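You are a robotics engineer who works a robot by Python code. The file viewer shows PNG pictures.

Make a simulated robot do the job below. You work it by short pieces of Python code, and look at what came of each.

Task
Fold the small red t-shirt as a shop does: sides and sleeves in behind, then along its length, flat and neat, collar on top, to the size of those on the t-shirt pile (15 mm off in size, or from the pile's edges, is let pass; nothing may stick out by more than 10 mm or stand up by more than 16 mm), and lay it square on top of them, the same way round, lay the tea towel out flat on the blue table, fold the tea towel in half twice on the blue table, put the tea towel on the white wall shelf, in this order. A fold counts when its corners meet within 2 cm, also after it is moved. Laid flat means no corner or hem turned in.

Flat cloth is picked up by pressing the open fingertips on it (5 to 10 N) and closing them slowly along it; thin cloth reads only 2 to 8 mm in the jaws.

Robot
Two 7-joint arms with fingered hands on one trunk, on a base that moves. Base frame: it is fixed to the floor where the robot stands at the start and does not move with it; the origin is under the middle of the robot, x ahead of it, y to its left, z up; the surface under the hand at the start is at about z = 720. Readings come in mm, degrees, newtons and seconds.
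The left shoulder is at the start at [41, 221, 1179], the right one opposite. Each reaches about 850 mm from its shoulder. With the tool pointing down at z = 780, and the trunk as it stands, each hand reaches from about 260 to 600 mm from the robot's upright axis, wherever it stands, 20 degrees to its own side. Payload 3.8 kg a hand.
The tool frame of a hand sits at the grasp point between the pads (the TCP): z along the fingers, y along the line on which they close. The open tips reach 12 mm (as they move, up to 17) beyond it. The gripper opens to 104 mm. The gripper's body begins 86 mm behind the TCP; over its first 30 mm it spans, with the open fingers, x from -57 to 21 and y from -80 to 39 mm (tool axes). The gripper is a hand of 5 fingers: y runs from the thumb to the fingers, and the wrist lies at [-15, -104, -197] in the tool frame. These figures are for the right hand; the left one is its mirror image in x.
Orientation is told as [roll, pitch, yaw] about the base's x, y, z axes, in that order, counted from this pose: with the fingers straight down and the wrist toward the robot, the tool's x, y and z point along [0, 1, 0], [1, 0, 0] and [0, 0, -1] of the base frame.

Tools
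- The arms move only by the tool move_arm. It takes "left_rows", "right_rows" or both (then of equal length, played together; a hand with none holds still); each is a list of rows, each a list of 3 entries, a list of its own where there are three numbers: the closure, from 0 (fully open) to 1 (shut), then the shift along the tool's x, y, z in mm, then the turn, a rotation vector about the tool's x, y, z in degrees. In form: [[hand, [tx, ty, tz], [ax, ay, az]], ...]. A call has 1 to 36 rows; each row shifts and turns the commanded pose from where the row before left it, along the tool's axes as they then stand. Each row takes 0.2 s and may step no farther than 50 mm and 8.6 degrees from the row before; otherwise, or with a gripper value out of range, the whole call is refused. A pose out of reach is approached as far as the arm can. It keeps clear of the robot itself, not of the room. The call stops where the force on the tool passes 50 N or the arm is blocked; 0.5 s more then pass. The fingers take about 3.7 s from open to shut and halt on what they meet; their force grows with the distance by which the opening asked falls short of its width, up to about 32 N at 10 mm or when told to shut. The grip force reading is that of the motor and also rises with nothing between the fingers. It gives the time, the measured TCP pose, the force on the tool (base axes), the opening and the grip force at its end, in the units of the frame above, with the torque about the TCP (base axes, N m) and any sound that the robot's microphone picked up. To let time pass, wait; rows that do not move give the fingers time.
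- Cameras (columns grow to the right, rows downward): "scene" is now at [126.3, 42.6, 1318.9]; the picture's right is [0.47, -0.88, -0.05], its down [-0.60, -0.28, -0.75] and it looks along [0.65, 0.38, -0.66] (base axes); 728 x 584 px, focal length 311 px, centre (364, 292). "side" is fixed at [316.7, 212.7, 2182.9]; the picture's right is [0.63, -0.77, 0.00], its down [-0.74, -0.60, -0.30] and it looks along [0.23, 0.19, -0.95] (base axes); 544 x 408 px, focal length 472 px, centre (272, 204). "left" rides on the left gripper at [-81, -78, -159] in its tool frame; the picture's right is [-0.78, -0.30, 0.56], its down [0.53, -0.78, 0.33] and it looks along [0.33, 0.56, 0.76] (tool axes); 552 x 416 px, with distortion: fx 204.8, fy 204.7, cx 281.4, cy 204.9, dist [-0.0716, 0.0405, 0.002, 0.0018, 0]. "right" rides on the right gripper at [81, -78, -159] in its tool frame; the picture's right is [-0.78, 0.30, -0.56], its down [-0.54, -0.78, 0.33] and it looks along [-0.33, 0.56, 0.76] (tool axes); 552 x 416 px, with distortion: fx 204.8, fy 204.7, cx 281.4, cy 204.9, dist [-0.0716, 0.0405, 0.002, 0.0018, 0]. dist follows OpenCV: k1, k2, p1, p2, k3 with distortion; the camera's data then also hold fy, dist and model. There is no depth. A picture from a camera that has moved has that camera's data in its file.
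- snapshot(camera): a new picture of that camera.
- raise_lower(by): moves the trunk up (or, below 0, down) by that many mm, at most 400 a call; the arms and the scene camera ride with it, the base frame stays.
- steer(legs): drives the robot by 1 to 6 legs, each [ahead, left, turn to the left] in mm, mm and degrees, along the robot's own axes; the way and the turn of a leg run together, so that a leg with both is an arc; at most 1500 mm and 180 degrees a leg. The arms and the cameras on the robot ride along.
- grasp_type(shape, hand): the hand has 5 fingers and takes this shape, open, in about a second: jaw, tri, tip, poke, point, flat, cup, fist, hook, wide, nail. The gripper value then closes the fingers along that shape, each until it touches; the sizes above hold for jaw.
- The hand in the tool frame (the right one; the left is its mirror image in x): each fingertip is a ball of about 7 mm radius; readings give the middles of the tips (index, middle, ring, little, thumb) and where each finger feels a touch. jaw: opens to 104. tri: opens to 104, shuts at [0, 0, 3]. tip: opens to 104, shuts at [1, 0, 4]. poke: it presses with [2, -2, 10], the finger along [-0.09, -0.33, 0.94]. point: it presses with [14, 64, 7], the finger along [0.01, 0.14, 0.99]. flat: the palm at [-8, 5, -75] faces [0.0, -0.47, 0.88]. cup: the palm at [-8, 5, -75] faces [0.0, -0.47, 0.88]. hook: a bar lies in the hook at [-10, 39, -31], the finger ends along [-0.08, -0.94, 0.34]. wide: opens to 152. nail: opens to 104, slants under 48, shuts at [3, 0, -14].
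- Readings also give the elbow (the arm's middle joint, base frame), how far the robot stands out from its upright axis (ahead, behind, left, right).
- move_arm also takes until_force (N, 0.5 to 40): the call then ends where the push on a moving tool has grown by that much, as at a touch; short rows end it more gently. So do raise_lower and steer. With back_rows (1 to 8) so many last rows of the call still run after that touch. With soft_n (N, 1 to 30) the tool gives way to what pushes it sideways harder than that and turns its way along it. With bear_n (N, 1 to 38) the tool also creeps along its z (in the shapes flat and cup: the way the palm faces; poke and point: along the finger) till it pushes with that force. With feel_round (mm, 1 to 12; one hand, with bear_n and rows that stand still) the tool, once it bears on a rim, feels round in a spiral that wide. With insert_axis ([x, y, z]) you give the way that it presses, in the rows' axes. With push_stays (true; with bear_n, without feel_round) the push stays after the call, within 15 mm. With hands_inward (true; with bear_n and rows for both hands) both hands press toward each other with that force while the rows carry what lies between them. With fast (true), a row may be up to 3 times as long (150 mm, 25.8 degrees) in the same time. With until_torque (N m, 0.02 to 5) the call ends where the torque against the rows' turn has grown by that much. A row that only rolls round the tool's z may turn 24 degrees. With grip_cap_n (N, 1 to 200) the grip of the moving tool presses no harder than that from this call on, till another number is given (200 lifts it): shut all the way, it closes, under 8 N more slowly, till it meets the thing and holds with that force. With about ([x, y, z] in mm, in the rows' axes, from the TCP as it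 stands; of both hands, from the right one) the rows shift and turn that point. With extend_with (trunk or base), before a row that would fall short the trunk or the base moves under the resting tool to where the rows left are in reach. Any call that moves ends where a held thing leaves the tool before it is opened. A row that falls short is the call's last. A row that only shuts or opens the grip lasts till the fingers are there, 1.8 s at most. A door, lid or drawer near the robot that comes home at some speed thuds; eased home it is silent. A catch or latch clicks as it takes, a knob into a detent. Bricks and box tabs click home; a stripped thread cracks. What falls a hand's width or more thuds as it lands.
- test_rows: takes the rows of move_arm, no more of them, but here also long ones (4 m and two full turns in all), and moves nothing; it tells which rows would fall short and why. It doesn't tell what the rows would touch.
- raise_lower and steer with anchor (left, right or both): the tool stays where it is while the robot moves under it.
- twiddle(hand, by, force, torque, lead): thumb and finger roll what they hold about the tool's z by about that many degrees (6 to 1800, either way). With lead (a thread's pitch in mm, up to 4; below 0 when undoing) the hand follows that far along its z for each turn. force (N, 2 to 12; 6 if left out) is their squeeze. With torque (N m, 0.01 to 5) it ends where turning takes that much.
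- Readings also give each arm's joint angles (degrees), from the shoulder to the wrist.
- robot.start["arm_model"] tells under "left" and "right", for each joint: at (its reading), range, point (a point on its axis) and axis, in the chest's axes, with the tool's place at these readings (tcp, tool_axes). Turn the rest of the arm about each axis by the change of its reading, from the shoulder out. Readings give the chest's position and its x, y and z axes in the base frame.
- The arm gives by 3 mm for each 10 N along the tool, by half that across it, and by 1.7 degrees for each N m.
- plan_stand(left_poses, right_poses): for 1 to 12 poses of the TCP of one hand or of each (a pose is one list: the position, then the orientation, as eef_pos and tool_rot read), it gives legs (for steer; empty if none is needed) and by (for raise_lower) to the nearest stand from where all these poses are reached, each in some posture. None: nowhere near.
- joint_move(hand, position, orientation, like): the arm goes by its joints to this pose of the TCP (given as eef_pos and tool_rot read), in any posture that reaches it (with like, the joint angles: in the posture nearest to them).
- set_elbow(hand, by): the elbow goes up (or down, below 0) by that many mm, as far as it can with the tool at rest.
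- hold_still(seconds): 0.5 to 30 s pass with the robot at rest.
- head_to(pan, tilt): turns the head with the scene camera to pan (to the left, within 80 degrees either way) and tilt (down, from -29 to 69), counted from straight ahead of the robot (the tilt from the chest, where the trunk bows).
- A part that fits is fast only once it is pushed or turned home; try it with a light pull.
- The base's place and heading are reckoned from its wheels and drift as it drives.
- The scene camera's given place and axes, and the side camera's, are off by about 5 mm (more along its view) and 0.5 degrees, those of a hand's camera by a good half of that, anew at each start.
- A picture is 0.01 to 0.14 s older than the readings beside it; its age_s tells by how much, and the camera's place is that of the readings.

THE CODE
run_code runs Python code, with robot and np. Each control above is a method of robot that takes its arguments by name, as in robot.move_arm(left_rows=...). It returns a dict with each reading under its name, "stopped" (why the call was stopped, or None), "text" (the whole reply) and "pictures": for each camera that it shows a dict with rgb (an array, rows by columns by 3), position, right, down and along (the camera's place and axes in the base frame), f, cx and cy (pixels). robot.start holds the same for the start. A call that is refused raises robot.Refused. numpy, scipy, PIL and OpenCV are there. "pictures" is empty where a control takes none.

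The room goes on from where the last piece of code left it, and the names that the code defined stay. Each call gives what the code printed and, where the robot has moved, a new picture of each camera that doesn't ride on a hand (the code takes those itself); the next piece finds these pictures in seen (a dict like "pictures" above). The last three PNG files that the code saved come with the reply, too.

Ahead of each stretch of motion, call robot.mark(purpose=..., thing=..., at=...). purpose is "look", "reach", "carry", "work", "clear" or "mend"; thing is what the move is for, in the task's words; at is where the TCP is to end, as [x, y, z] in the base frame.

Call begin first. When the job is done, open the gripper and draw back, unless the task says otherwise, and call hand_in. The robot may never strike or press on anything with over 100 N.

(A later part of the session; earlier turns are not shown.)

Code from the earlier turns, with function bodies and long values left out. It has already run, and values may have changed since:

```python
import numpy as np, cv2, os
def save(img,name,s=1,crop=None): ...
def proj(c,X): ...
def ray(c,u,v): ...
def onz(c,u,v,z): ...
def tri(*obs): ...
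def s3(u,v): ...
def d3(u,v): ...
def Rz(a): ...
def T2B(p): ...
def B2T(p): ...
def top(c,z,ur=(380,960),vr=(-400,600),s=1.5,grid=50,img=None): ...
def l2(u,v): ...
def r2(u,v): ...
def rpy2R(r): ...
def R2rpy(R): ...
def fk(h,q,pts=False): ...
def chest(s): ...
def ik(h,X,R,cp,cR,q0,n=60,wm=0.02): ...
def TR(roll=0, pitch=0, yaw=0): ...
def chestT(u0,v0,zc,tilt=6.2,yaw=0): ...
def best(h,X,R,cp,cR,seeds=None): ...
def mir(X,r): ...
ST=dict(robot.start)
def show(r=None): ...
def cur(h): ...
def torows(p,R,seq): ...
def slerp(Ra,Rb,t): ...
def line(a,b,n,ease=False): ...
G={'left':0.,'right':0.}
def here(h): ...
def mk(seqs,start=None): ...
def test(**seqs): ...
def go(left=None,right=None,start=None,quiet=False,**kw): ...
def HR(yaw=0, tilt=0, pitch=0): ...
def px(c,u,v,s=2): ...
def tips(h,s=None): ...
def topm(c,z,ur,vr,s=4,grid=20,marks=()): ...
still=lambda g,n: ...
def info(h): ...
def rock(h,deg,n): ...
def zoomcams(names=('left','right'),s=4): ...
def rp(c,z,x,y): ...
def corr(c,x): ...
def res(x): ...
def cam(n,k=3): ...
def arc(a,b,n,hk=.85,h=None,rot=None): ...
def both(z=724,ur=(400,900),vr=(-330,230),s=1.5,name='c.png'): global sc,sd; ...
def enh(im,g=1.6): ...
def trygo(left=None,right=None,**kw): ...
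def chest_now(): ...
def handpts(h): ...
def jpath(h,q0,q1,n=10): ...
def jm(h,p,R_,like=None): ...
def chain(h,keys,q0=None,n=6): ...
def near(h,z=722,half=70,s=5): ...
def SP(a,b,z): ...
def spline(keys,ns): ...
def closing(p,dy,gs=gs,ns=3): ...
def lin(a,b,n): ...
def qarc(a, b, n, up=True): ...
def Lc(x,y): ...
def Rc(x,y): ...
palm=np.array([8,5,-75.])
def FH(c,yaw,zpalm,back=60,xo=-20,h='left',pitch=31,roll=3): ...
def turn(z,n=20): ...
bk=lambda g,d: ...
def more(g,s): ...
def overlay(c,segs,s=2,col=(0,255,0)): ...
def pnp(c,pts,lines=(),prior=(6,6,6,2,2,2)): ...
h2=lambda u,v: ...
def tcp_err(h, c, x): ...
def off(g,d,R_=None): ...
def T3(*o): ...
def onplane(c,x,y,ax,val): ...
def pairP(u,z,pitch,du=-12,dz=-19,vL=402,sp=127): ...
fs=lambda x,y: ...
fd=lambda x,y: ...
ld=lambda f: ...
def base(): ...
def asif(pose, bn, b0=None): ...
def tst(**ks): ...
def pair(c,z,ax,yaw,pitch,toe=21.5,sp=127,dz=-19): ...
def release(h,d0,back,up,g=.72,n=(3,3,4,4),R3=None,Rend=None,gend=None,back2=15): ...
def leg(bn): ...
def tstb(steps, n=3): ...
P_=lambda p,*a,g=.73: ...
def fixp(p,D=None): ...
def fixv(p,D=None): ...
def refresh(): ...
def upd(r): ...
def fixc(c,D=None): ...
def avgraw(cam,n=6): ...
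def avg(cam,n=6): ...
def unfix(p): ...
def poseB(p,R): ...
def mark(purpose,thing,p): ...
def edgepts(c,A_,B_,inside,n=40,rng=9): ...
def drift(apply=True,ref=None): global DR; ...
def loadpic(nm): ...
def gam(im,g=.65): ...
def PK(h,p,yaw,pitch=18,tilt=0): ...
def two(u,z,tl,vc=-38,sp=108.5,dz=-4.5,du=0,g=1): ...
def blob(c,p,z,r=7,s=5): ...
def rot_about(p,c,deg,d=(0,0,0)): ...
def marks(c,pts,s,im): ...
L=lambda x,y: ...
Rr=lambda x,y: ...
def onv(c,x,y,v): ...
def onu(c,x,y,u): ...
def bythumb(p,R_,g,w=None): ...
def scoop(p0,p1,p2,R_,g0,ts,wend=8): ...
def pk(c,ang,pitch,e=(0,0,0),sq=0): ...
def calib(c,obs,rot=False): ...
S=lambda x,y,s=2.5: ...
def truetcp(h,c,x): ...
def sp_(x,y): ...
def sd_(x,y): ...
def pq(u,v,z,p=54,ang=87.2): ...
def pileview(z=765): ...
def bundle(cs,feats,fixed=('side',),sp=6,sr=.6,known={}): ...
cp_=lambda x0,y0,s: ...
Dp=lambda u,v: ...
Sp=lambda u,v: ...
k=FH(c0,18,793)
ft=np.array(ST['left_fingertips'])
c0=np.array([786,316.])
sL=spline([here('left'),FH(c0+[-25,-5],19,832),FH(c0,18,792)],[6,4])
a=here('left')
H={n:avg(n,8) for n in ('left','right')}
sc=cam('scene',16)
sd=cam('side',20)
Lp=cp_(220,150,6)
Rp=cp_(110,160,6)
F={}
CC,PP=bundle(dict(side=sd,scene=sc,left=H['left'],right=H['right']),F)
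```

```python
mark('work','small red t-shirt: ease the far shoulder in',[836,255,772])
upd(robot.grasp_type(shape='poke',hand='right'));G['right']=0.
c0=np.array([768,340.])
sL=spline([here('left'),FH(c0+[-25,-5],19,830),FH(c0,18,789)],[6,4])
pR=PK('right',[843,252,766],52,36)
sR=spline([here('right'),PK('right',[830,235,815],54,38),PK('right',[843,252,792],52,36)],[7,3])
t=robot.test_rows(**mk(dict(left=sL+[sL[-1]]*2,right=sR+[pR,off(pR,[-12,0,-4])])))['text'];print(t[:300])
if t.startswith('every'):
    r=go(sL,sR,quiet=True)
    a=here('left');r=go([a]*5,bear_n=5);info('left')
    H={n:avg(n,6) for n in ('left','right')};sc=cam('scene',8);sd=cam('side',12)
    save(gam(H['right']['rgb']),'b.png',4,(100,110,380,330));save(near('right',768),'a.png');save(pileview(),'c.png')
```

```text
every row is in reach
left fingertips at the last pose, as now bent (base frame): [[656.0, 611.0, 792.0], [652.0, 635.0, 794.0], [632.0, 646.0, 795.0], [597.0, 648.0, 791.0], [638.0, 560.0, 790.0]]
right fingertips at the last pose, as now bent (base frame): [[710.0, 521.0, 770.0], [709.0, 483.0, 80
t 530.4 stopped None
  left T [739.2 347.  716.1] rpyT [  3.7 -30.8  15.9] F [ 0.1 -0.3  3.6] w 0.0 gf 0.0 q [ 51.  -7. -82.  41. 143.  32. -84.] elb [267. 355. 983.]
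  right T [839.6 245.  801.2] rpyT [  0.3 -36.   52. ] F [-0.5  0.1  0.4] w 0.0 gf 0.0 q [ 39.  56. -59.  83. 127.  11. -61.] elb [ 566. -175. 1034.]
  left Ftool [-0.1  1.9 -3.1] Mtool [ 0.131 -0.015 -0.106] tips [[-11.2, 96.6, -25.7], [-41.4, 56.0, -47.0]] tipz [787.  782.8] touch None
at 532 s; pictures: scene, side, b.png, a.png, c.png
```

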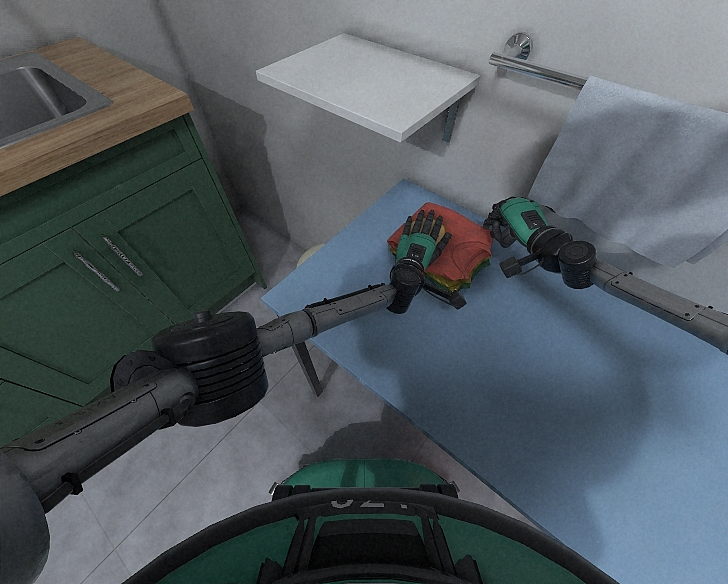

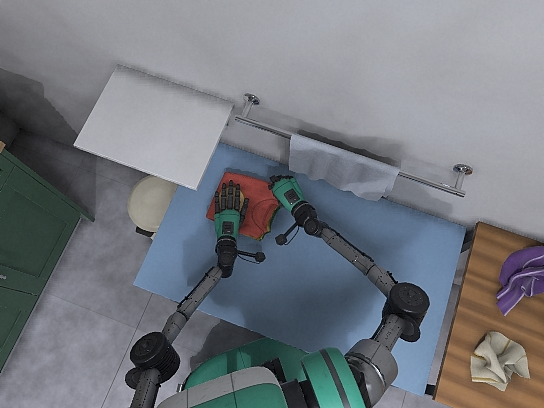

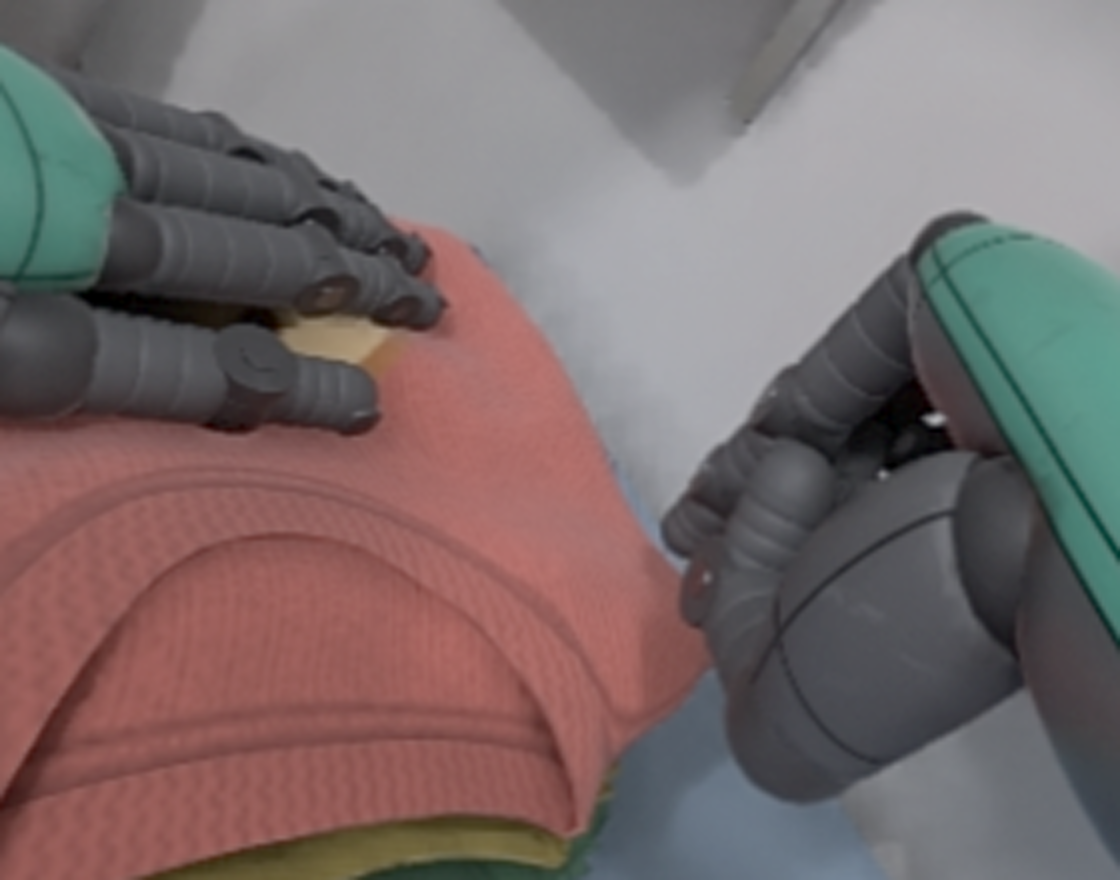

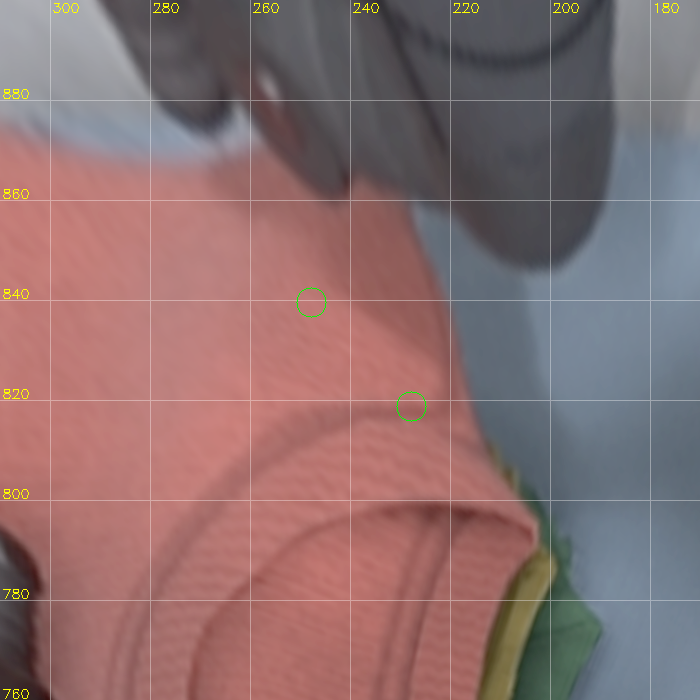

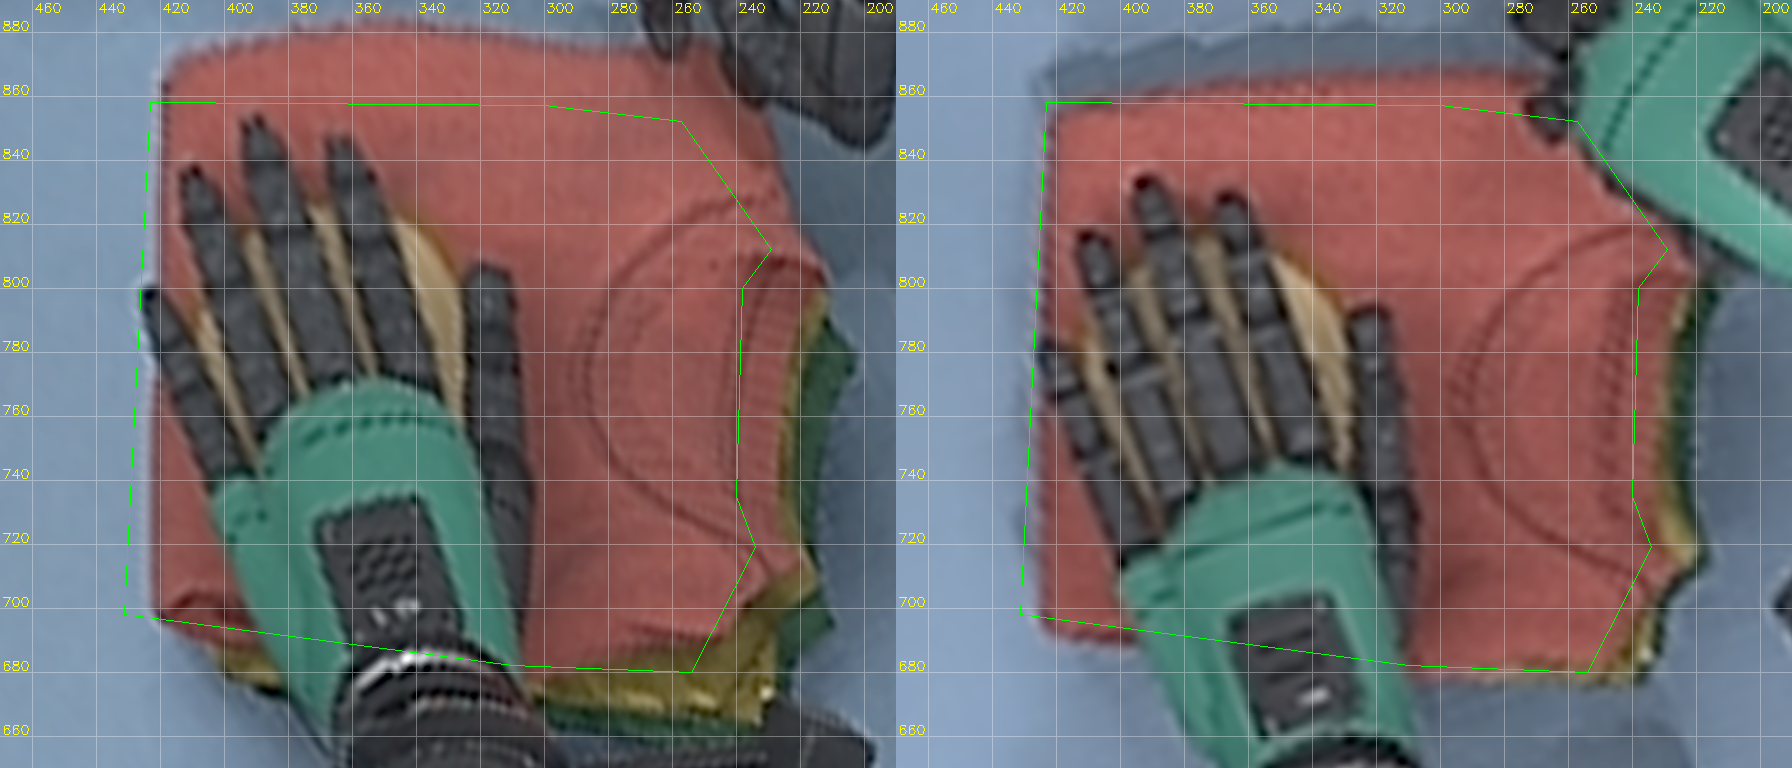

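```python
r=go(right=lin(here('right'),PK('right',[848,251,764],52,36),4),quiet=True)
b=here('right');r=go(right=[b]*3+line(b,off(b,[-14,0,0]),7,True),bear_n=2,quiet=True);info('right');print(tips('right')[0])
a=here('left');b=here('right')
mark('clear','small red t-shirt',[765,125,850])
r=trygo(spline([a,off(a,[-1,0,22]),P_([575,262,850],22,0,42,g=0)],[3,7]),spline([b,off(b,[0,-1,22]),P_([765,125,850],66,0,46,g=0)],[3,7]))
H={n:avg(n,8) for n in ('left','right')};sc=cam('scene',16);sd=cam('side',20)
save(gam(H['left']['rgb']),'a.png',6,(220,150,420,310));save(gam(H['right']['rgb']),'b.png',6,(110,160,310,320))
save(pileview(),'c.png')
```

```text
right Ftool [ 0.1  2.6 -1.8] Mtool [ 0.012 -0.122  0.072] tips [[1.5, 1.8, 4.1], [6.0, -3.3, -40.3]] tipz [769.2 802.2] touch None
[836.34786481 252.76454596 769.23007839]
t 538.9 stopped None
  left T [574.6 261.7 848.5] rpyT [  0.3 -42.2  21.8] F [ 1.3 -1.   0.4] w 0.0 gf 0.0 q [ 37.  19. -85. 108. 135.  70. -96.] elb [141. 428. 940.]
  right T [765.6 124.5 849.1] rpyT [ -0.1 -45.8  66.2] F [-0.7  0.   0.2] w 0.0 gf 0.1 q [-13.  36.  14. 100. 120. -34. -85.] elb [ 408. -237.  954.]
at 539 s; pictures: scene, side, a.png, b.png, c.png
```

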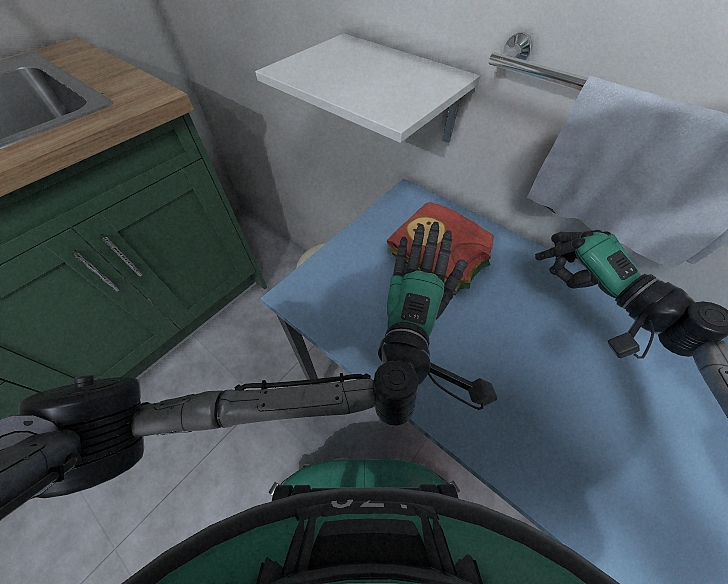

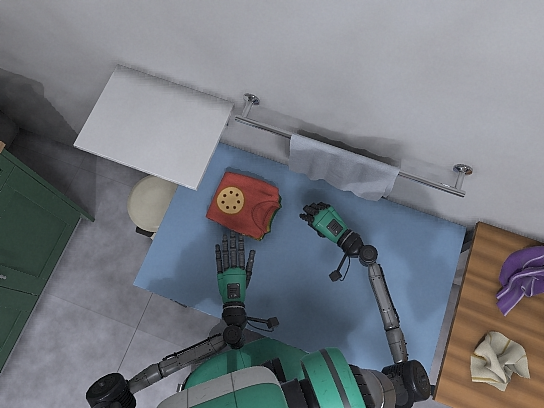

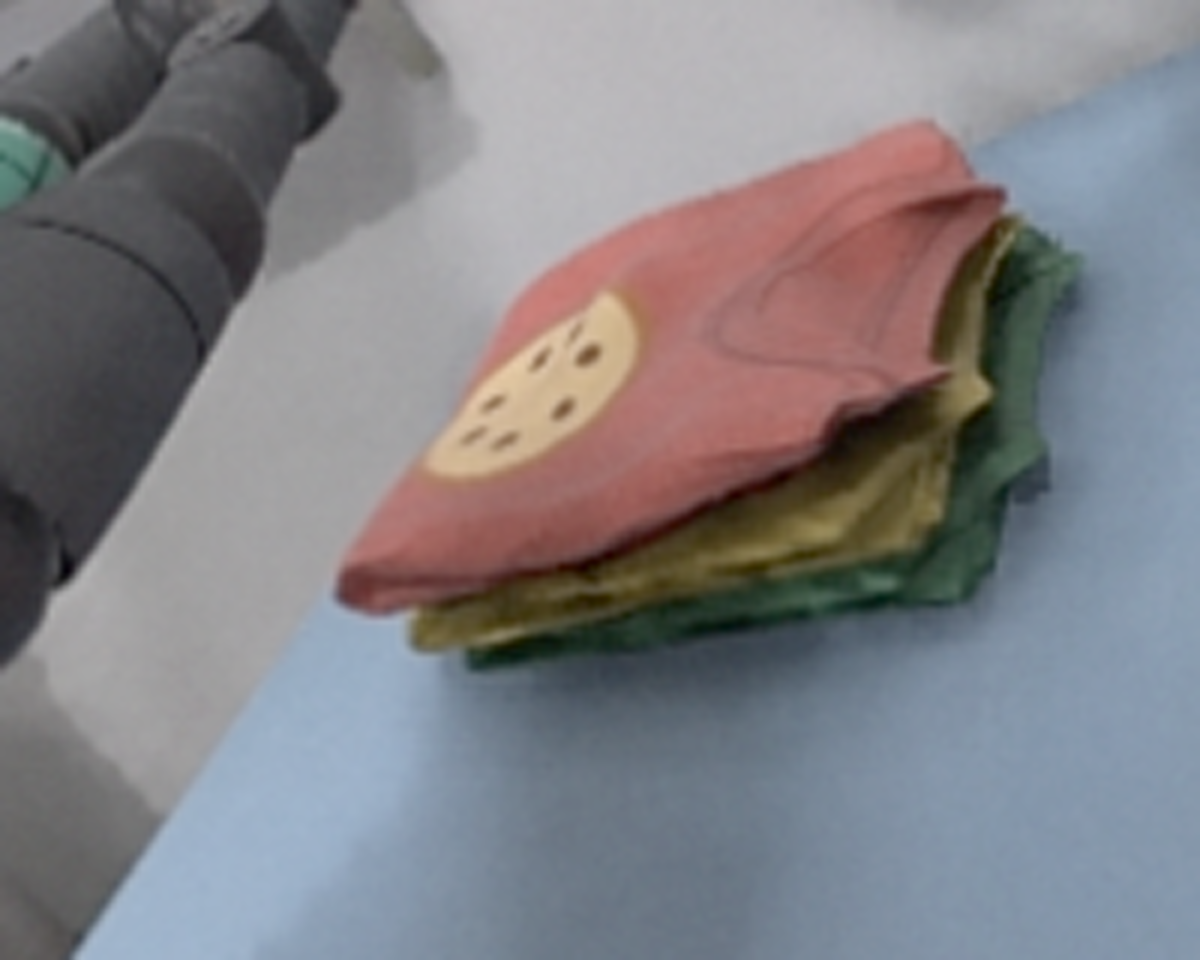

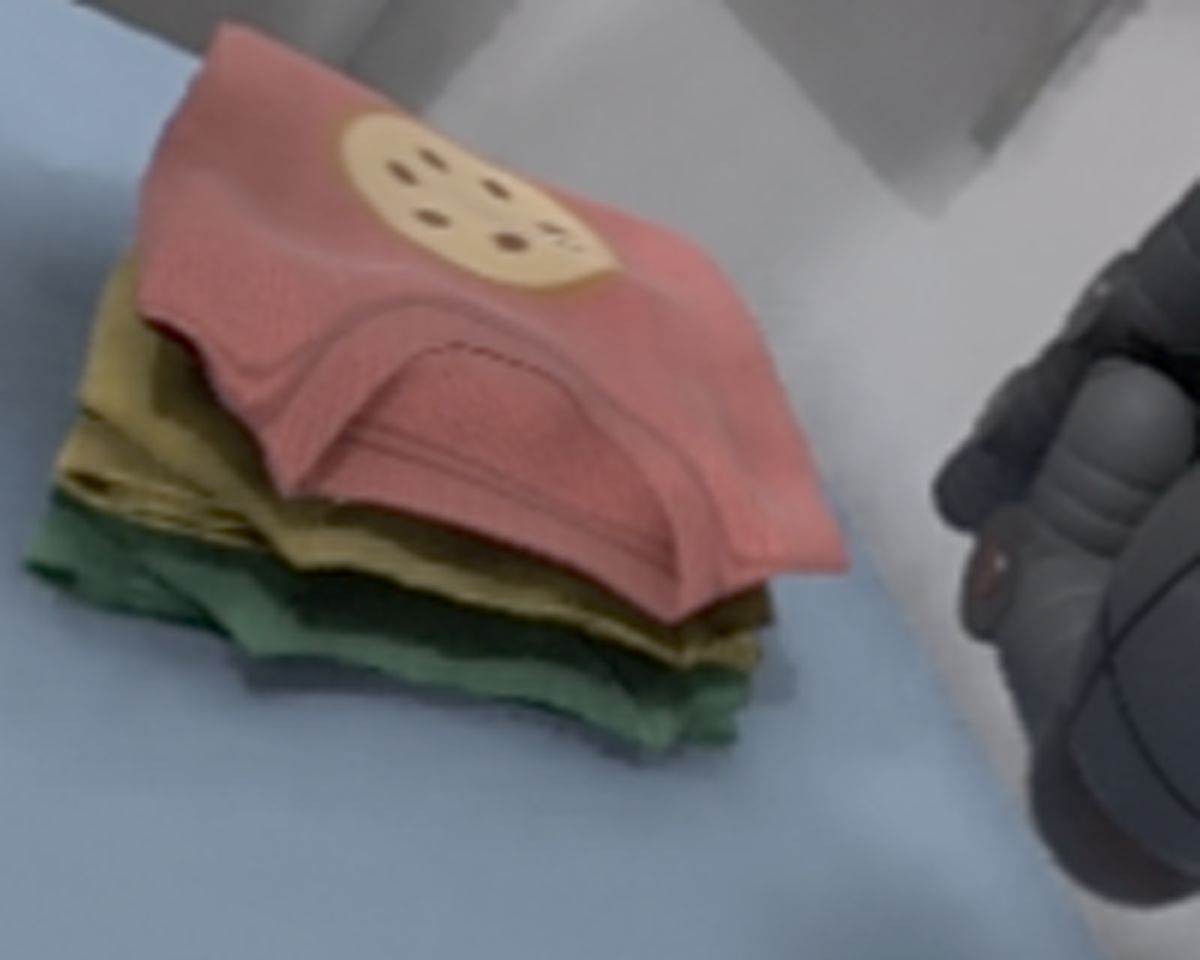

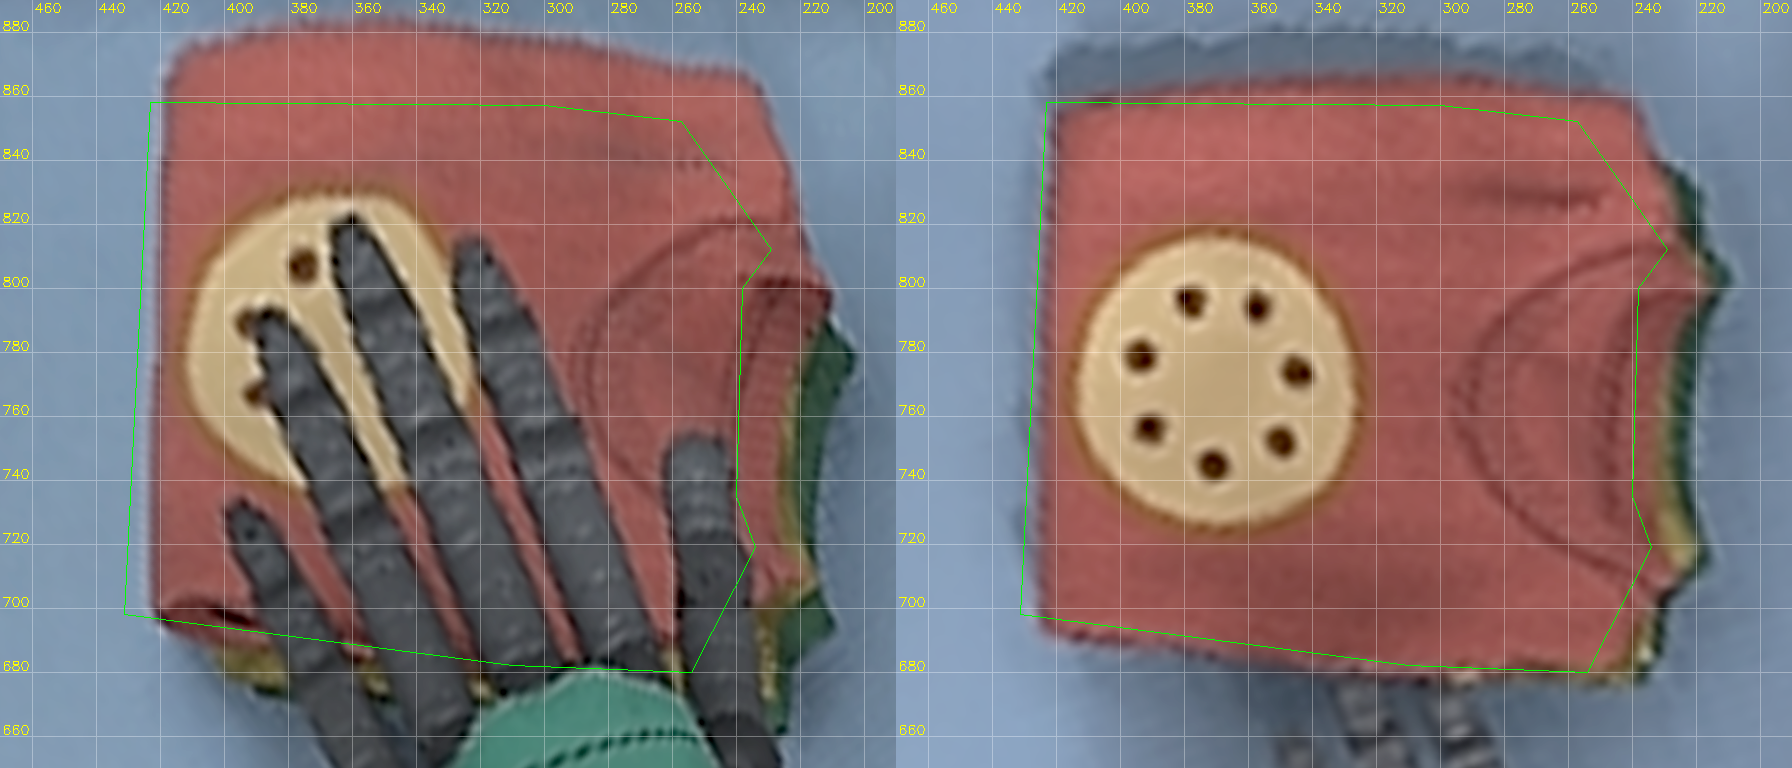

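```python
mark('work','small red t-shirt: ease the sides in',[843,305,776])
upd(robot.grasp_type(shape='poke',hand='left'));G['left']=0.
pL=PK('left',[687,305,771],5,34);pR=PK('right',[848,302,766],54,38)
sL=spline([here('left'),PK('left',[672,302,812],8,36),pL],[6,4]);sR=spline([here('right'),PK('right',[840,285,812],55,38),pR],[6,4])
t=robot.test_rows(**mk(dict(left=sL+[off(pL,[9,0,-4])],right=sR+[off(pR,[-9,0,-4])])))['text'];print(t[:300])
if t.startswith('every'):
    r=go(sL,sR,quiet=True)
    a=here('left');b=here('right')
    r=go([a]*3+line(a,off(a,[7,0,0]),6,True),[b]*3+line(b,off(b,[-11,0,0]),6,True),bear_n=2,quiet=True);info('left');info('right');print(tips('left')[0],tips('right')[0])
    a=here('left');b=here('right')
    mark('clear','small red t-shirt',[765,125,850])
    r=trygo(spline([a,off(a,[0,0,22]),P_([575,262,850],22,0,42,g=0)],[3,7]),spline([b,off(b,[0,-1,22]),P_([765,125,850],66,0,46,g=0)],[3,7]))
    H={n:avg(n,8) for n in ('left','right')};sc=cam('scene',16);sd=cam('side',20)
    save(gam(H['left']['rgb']),'a.png',6,(220,150,420,310));save(gam(H['right']['rgb']),'b.png',6,(110,160,310,320))
    save(pileview(),'c.png')
```

```text
every row is in reach
left fingertips at the last pose, as now bent (base frame): [[566.0, 526.0, 774.0], [529.0, 521.0, 810.0], [515.0, 533.0, 813.0], [506.0, 543.0, 815.0], [543.0, 507.0, 807.0]]
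right fingertips at the last pose, as now bent (base frame): [[700.0, 572.0, 770.0], [701.0, 536.0, 80
  left Ftool [-0.7  1.1 -0.8] Mtool [ 0.125  0.062 -0.067] tips [[-2.4, 1.8, 2.7], [-6.3, -3.0, -41.1]] tipz [776.9 810.4] touch None
  right Ftool [ 0.   0.8 -1.4] Mtool [ 0.042 -0.138  0.07 ] tips [[1.8, 0.6, 3.1], [6.0, -3.3, -40.3]] tipz [770.2 802. ] touch None
[687.84442262 304.56196636 776.89429308] [837.58344299 303.71466403 770.24317684]
t 547.5 stopped None
  left T [576.3 262.2 850. ] rpyT [  0.3 -41.9  21.7] F [ 1.3 -0.9  0.2] w 0.0 gf 0.1 q [ 38.  19. -85. 109. 136.  70. -96.] elb [143. 429. 941.]
  right T [764.7 124.4 849.7] rpyT [ -0.6 -46.1  66.3] F [-0.3  0.2  0. ] w 0.0 gf 0.2 q [-14.  36.  14. 100. 120. -33. -86.] elb [ 405. -237.  953.]
at 548 s; pictures: scene, side, a.png, b.png, c.png
```

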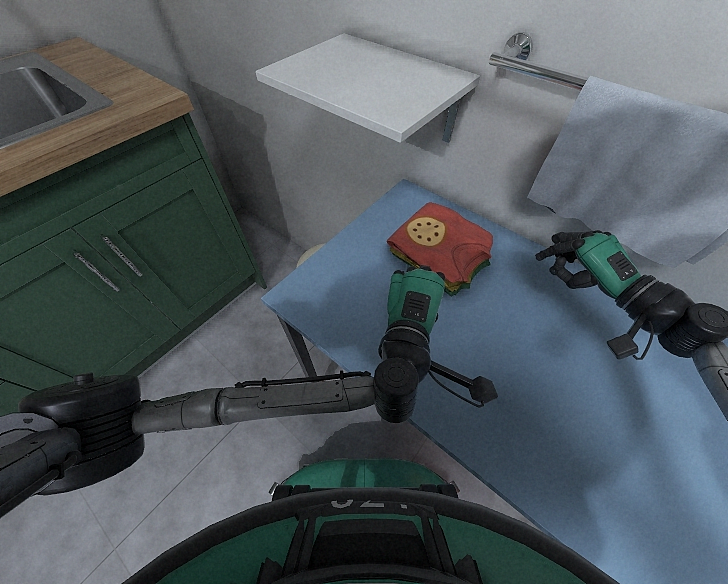

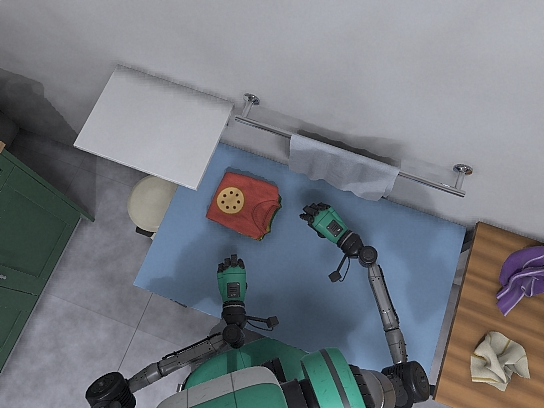

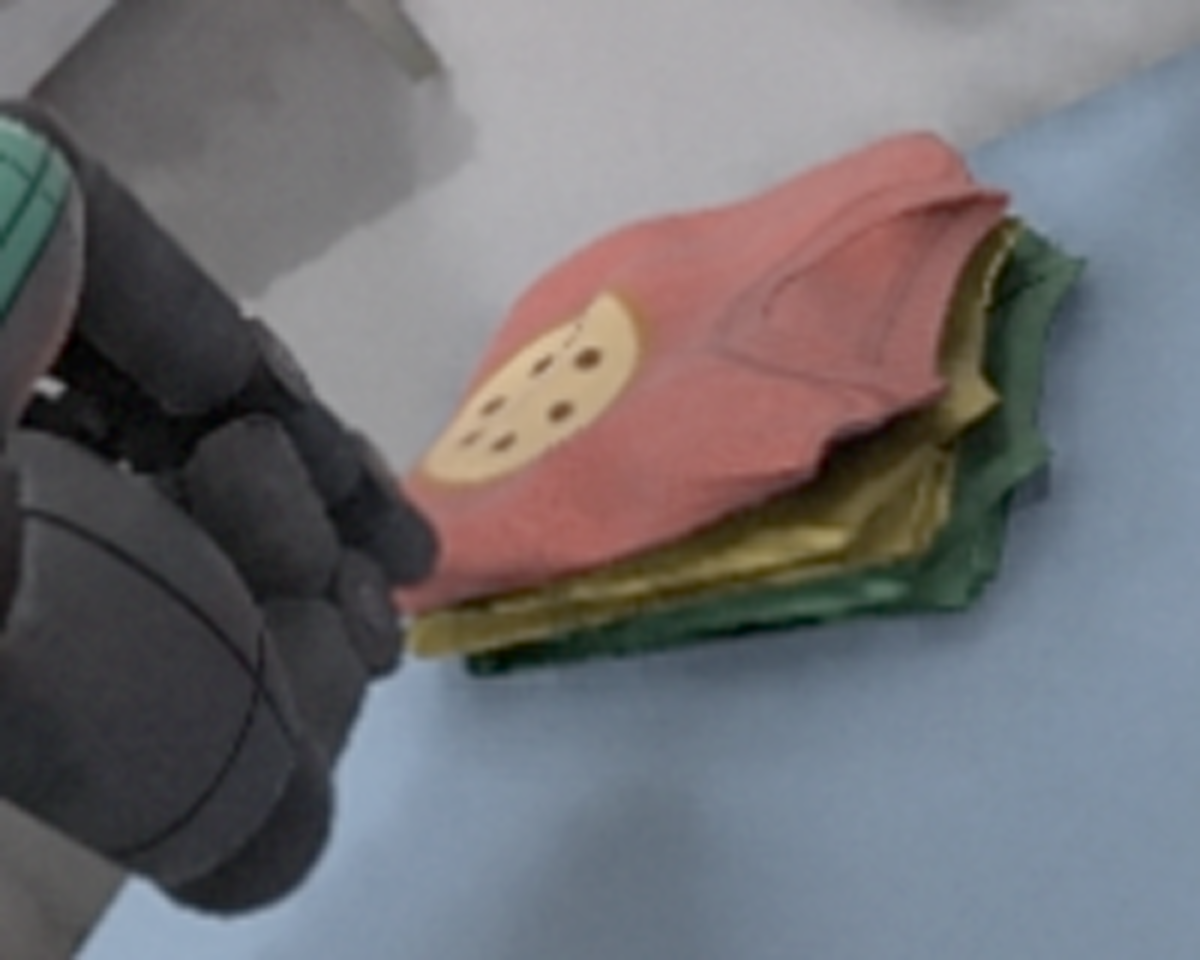

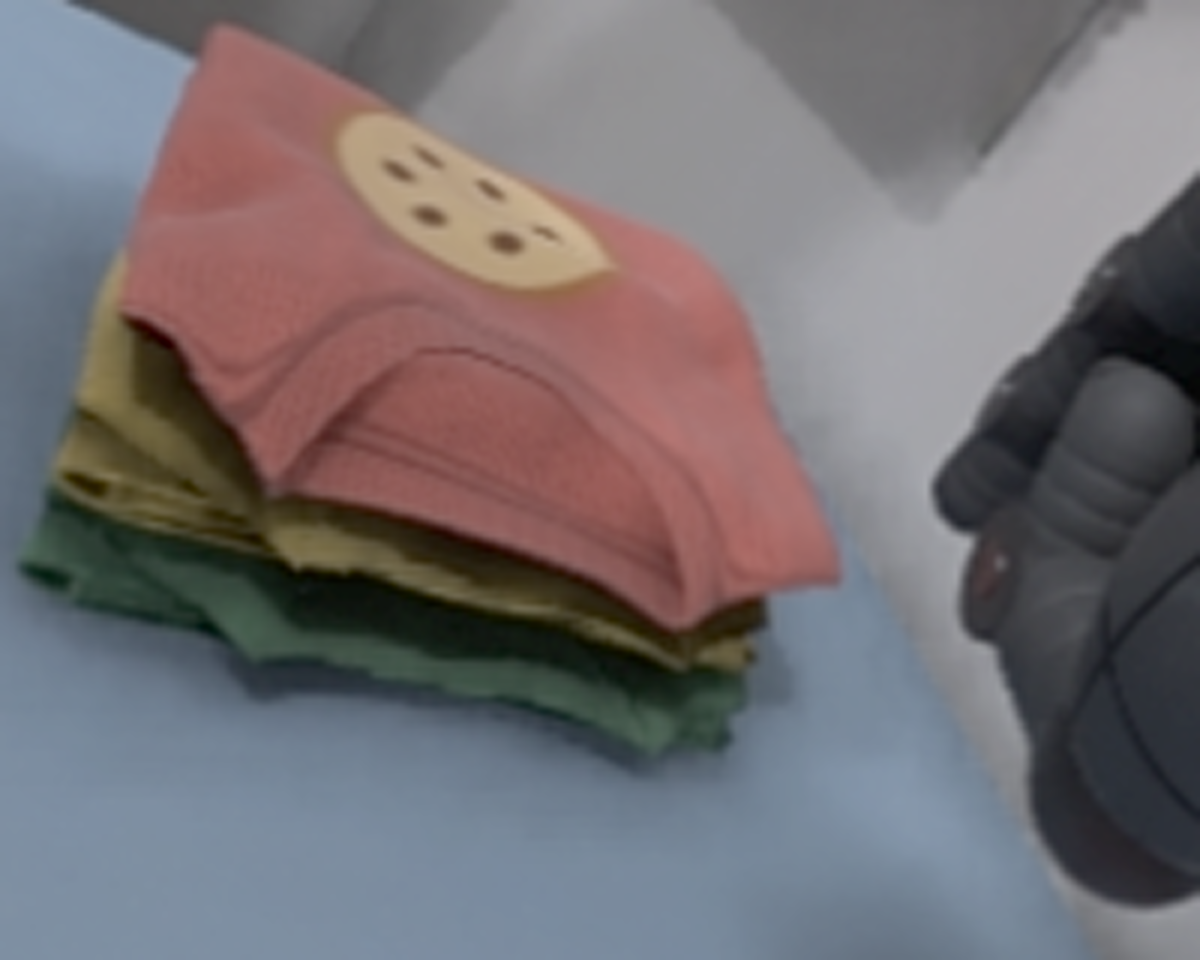

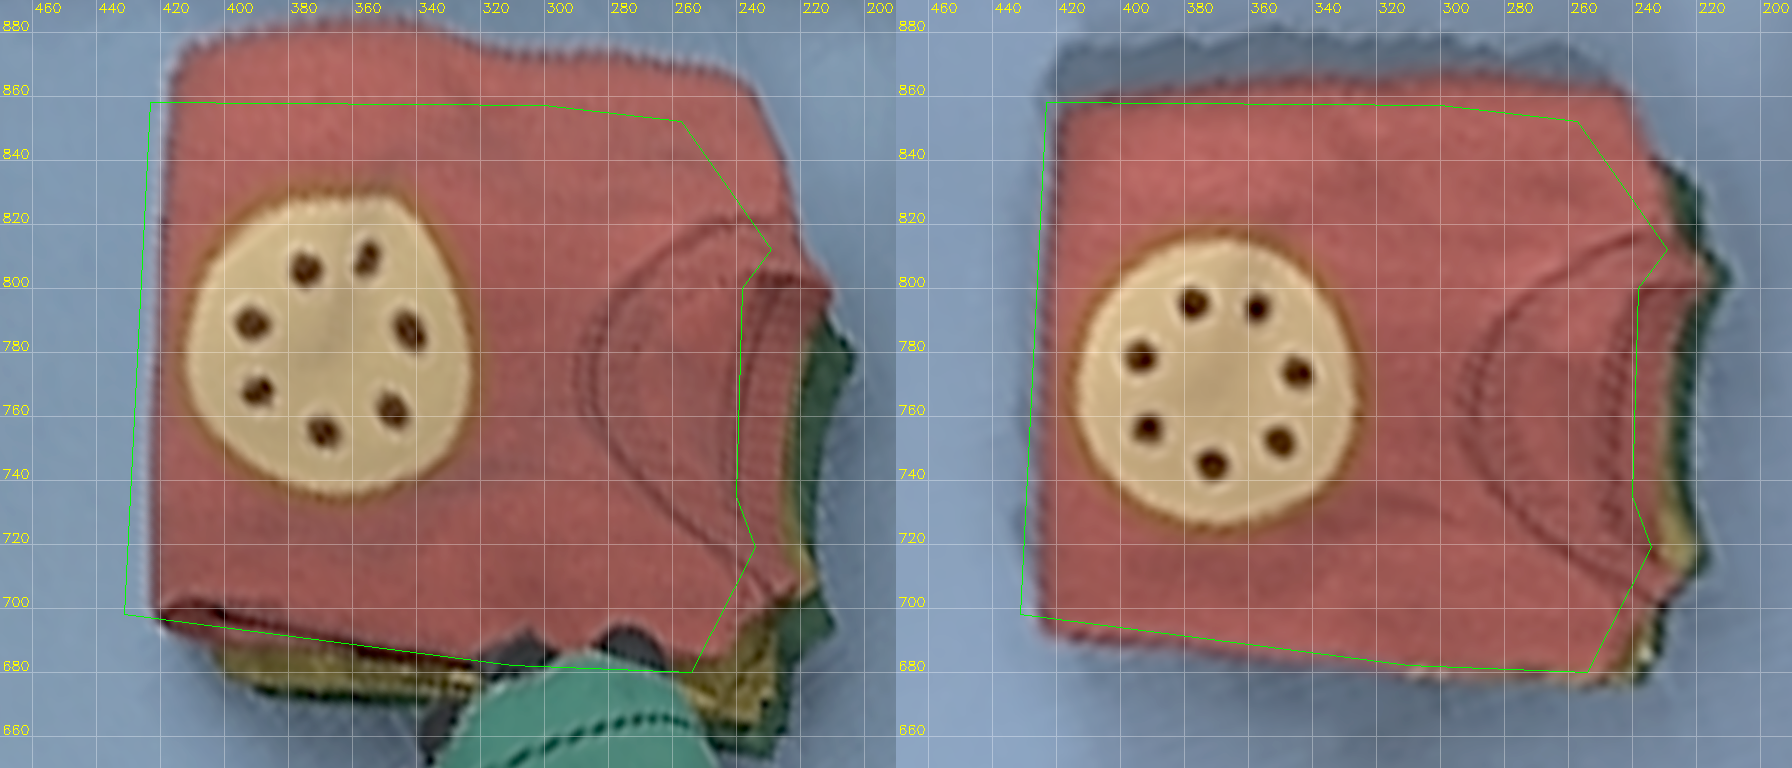

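```python
F={}
for i,(l,r_,d,s_) in enumerate(zip([(505,442),(471,439),(491,405),(542,366),(573,332),(588,358),(562,410)],[(399,171),(427,156),(490,189),(545,233),None,(507,242),(429,216)],[(745,371),(757,391),(779,394),(796,378),(794,358),(774,345),(752,350)],[(755,369),(768,390),(789,391),(806,375),(809,355),(786,342),(761,347)])):
    F['dot%d'%i]=dict(left=Lp(*l),side=Dp(*blob(sd,d,765)[:2]),scene=Sp(*blob(sc,s_,765)[:2]))
    if r_: F['dot%d'%i]['right']=Rp(*r_)
F['redNeckN']=dict(left=Lp(946,387),right=Rp(272,494))
F['redNeckF']=dict(left=Lp(1010,197),right=Rp(688,628),scene=Sp(799,210))
F['yelNeckN']=dict(left=Lp(999,399),right=Rp(298,570))
F['grnNeckN']=dict(left=Lp(1052,458),right=Rp(255,661),scene=Sp(693,209),side=Dp(714,215))
F['grnNeckF']=dict(left=Lp(1085,261),right=Rp(655,757),scene=Sp(778,202),side=Dp(804,209))
F['redShN']=dict(left=Lp(815,474),right=Rp(123,312))
F['redShF']=dict(right=Rp(840,582),scene=Sp(863,234),side=Dp(860,241))
CC,PP=bundle(dict(side=sd,scene=sc,left=H['left'],right=H['right']),F)
def redmask(c):
    im=c['rgb'].astype(float);r_,g_,b_=im[...,0],im[...,1],im[...,2]
    m=((r_-b_)/(r_+g_+b_+1)>.07).astype(np.uint8);return cv2.morphologyEx(m,cv2.MORPH_CLOSE,np.ones((3,3),np.uint8))
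us=np.arange(680,870,10);vs=np.arange(420,215,-10);zs=np.arange(760,810,1.);Hh=np.zeros((len(us),len(vs)))
U,V,Z=np.meshgrid(us,vs,zs,indexing='ij');X=T2B(np.stack([U,V,Z],-1).astype(float));ok=np.ones(U.shape,bool)
for n in ('side','scene','left','right'):
    m=np.nan_to_num(proj(CC[n],X.reshape(-1,len(zs),3)),nan=-9).astype(np.float32);mk_=redmask(CC[n]).astype(np.float32)
    if n=='left': mk_[int(Lp(0,470)[1]):,:int(Lp(450,0)[0])]=1
    ok&=(cv2.remap(mk_,m[...,0],m[...,1],cv2.INTER_LINEAR)>.5).reshape(U.shape)
Hh=np.where(ok.any(-1),(ok*zs).max(-1),0)
np.set_printoptions(linewidth=200);print('   ',vs)
for i in range(len(us)-1,-1,-1): print(us[i],Hh[i].astype(int))
```

```text
scene [-0.2  2.1 -0.7  0.2  0.   0.2]
left [-1.2 -0.3 -2.9 -0.3  0.5  0. ]
right [ 5.   9.   4.5  0.5 -0.3  0.4]
dot0 [740.9 368.2 779.7] {'left': 0.1, 'side': 0.0, 'scene': 0.1, 'right': 0.0}
dot1 [751.7 387.9 780.8] {'left': 0.1, 'side': 0.0, 'scene': 0.2, 'right': 0.1}
dot2 [774.5 390.5 779.1] {'left': 0.2, 'side': 0.1, 'scene': 0.1, 'right': 0.2}
dot3 [791.2 374.5 778.5] {'left': 0.1, 'side': 0.1, 'scene': 0.0, 'right': 0.2}
dot4 [787.2 352.9 786.2] {'left': 0.1, 'side': 0.1, 'scene': 0.1}
dot5 [768.2 341.2 783.2] {'left': 0.1, 'side': 0.0, 'scene': 0.0, 'right': 0.1}
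dot6 [748.  347.5 778.8] {'left': 0.1, 'side': 0.0, 'scene': 0.1, 'right': 0.1}
redNeckN [708.1 224.9 762.9] {'left': 1.1, 'right': 0.7}
redNeckF [803.9 216.1 760.2] {'left': 0.2, 'right': 0.1, 'scene': 0.1}
yelNeckN [718.9 220.4 750. ] {'left': 0.1, 'right': 0.1}
grnNeckN [721.4 218.4 728.6] {'left': 0.2, 'right': 0.1, 'scene': 0.3, 'side': 0.4}
grnNeckF [816.1 211.2 725.7] {'left': 0.1, 'right': 0.1, 'scene': 0.1, 'side': 0.3}
redShN [675.4 248.4 774.8] {'left': 0.9, 'right': 0.7}
redShF [858.7 239.8 769. ] {'right': 0.0, 'scene': 0.2, 'side': 0.2}
    [420 410 400 390 380 370 360 350 340 330 320 310 300 290 280 270 260 250 240 230 220]
860 [  0 761 767 769 769 777 777 779 784 781 777 776 776 775 775 774 773 770   0   0   0]
850 [764 782 787 789 792 791 793 792 791 789 784 782 781 779 779 778 777 777 773   0   0]
840 [762 786 789 793 793 794 795 796 795 793 790 787 785 782 783 783 782 781 778   0   0]
830 [765 785 788 792 795 797 798 799 799 797 795 791 788 787 786 786 785 785 783 770   0]
820 [770 784 788 791 794 798 801 802 802 802 799 796 794 791 790 789 788 787 787 783   0]
810 [775 783 788 791 794 797 801 804 805 806 803 801 797 794 793 793 792 792 791 788   0]
800 [777 782 786 789 794 797 800 804 807 809 807 806 803 800 797 796 796 795 795 793 768]
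790 [776 782 785 788 793 796 800 803 806 809 809 809 807 803 801 799 799 799 798 798 781]
780 [776 781 785 788 791 795 799 802 806 809 809 809 809 809 806 803 803 803 802 801 794]
770 [776 781 784 787 790 794 797 801 805 808 809 809 809 809 809 808 806 806 805 805   0]
760 [778 782 784 787 790 794 797 800 804 807 809 809 809 809 809 809 809 809 809 808   0]
750 [780 782 785 788 791 793 796 799 803 806 809 809 809 809 809 809 809 809 809 809   0]
740 [780 784 787 790 792 794 797 800 803 806 809 809 809 809 809 809 809 809 809 809   0]
730 [780 785 789 791 794 796 800 802 804 807 809 809 809 809 809 809 809 809 809 809   0]
720 [780 786 788 792 795 797 801 803 806 808 809 809 809 809 809 809 809 809 809 809 809]
710 [780 785 789 792 795 798 801 804 807 809 809 809 809 809 809 809 809 809 809 809   0]
700 [780 786 789 792 795 798 800 804 807 809 809 809 809 809 809 809 809 809 809 809   0]
690 [  0 785 788 791 795 798 801 804 807 809 809 809 809 809 809 809 809 809 809 809   0]
680 [  0   0   0   0   0   0 797 803 807 809 809 809 809 809 809 809 809 809 809 809   0]
at 548 s; pictures: none, as the robot has not moved
```

```python
import inspect, linecache
sc=cam('scene',5);sd=cam('side',5)
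save(sc['rgb'],'a.png',2);save(sd['rgb'],'b.png',2.5)
print(ST.keys())
```

```text
dict_keys(['stopped', 'text', 'time', 'left_eef_pos', 'left_tool_rot', 'left_force', 'left_moment', 'left_grip_width', 'left_grip_force', 'left_shape', 'left_fingertips', 'left_joint angles', 'left_elbow', 'right_eef_pos', 'right_tool_rot', 'right_force', 'right_moment', 'right_grip_width', 'right_grip_force', 'right_shape', 'right_fingertips', 'right_joint angles', 'right_elbow', 'trunk travel left (down, up)', 'robot x, y, heading', 'stands out', 'chest position', 'chest axes', 'head pan, tilt', 'pictures', 'arm_model', "left joints allow a turn about the tool's z of", "right joints allow a turn about the tool's z of", 'left_mean force', 'right_mean force', 'stopped in row 8 (right hand)', 'left_still pressing with', 'stops so far', 'stopped in leg 1'])
at 548 s; pictures: a.png, b.png
```

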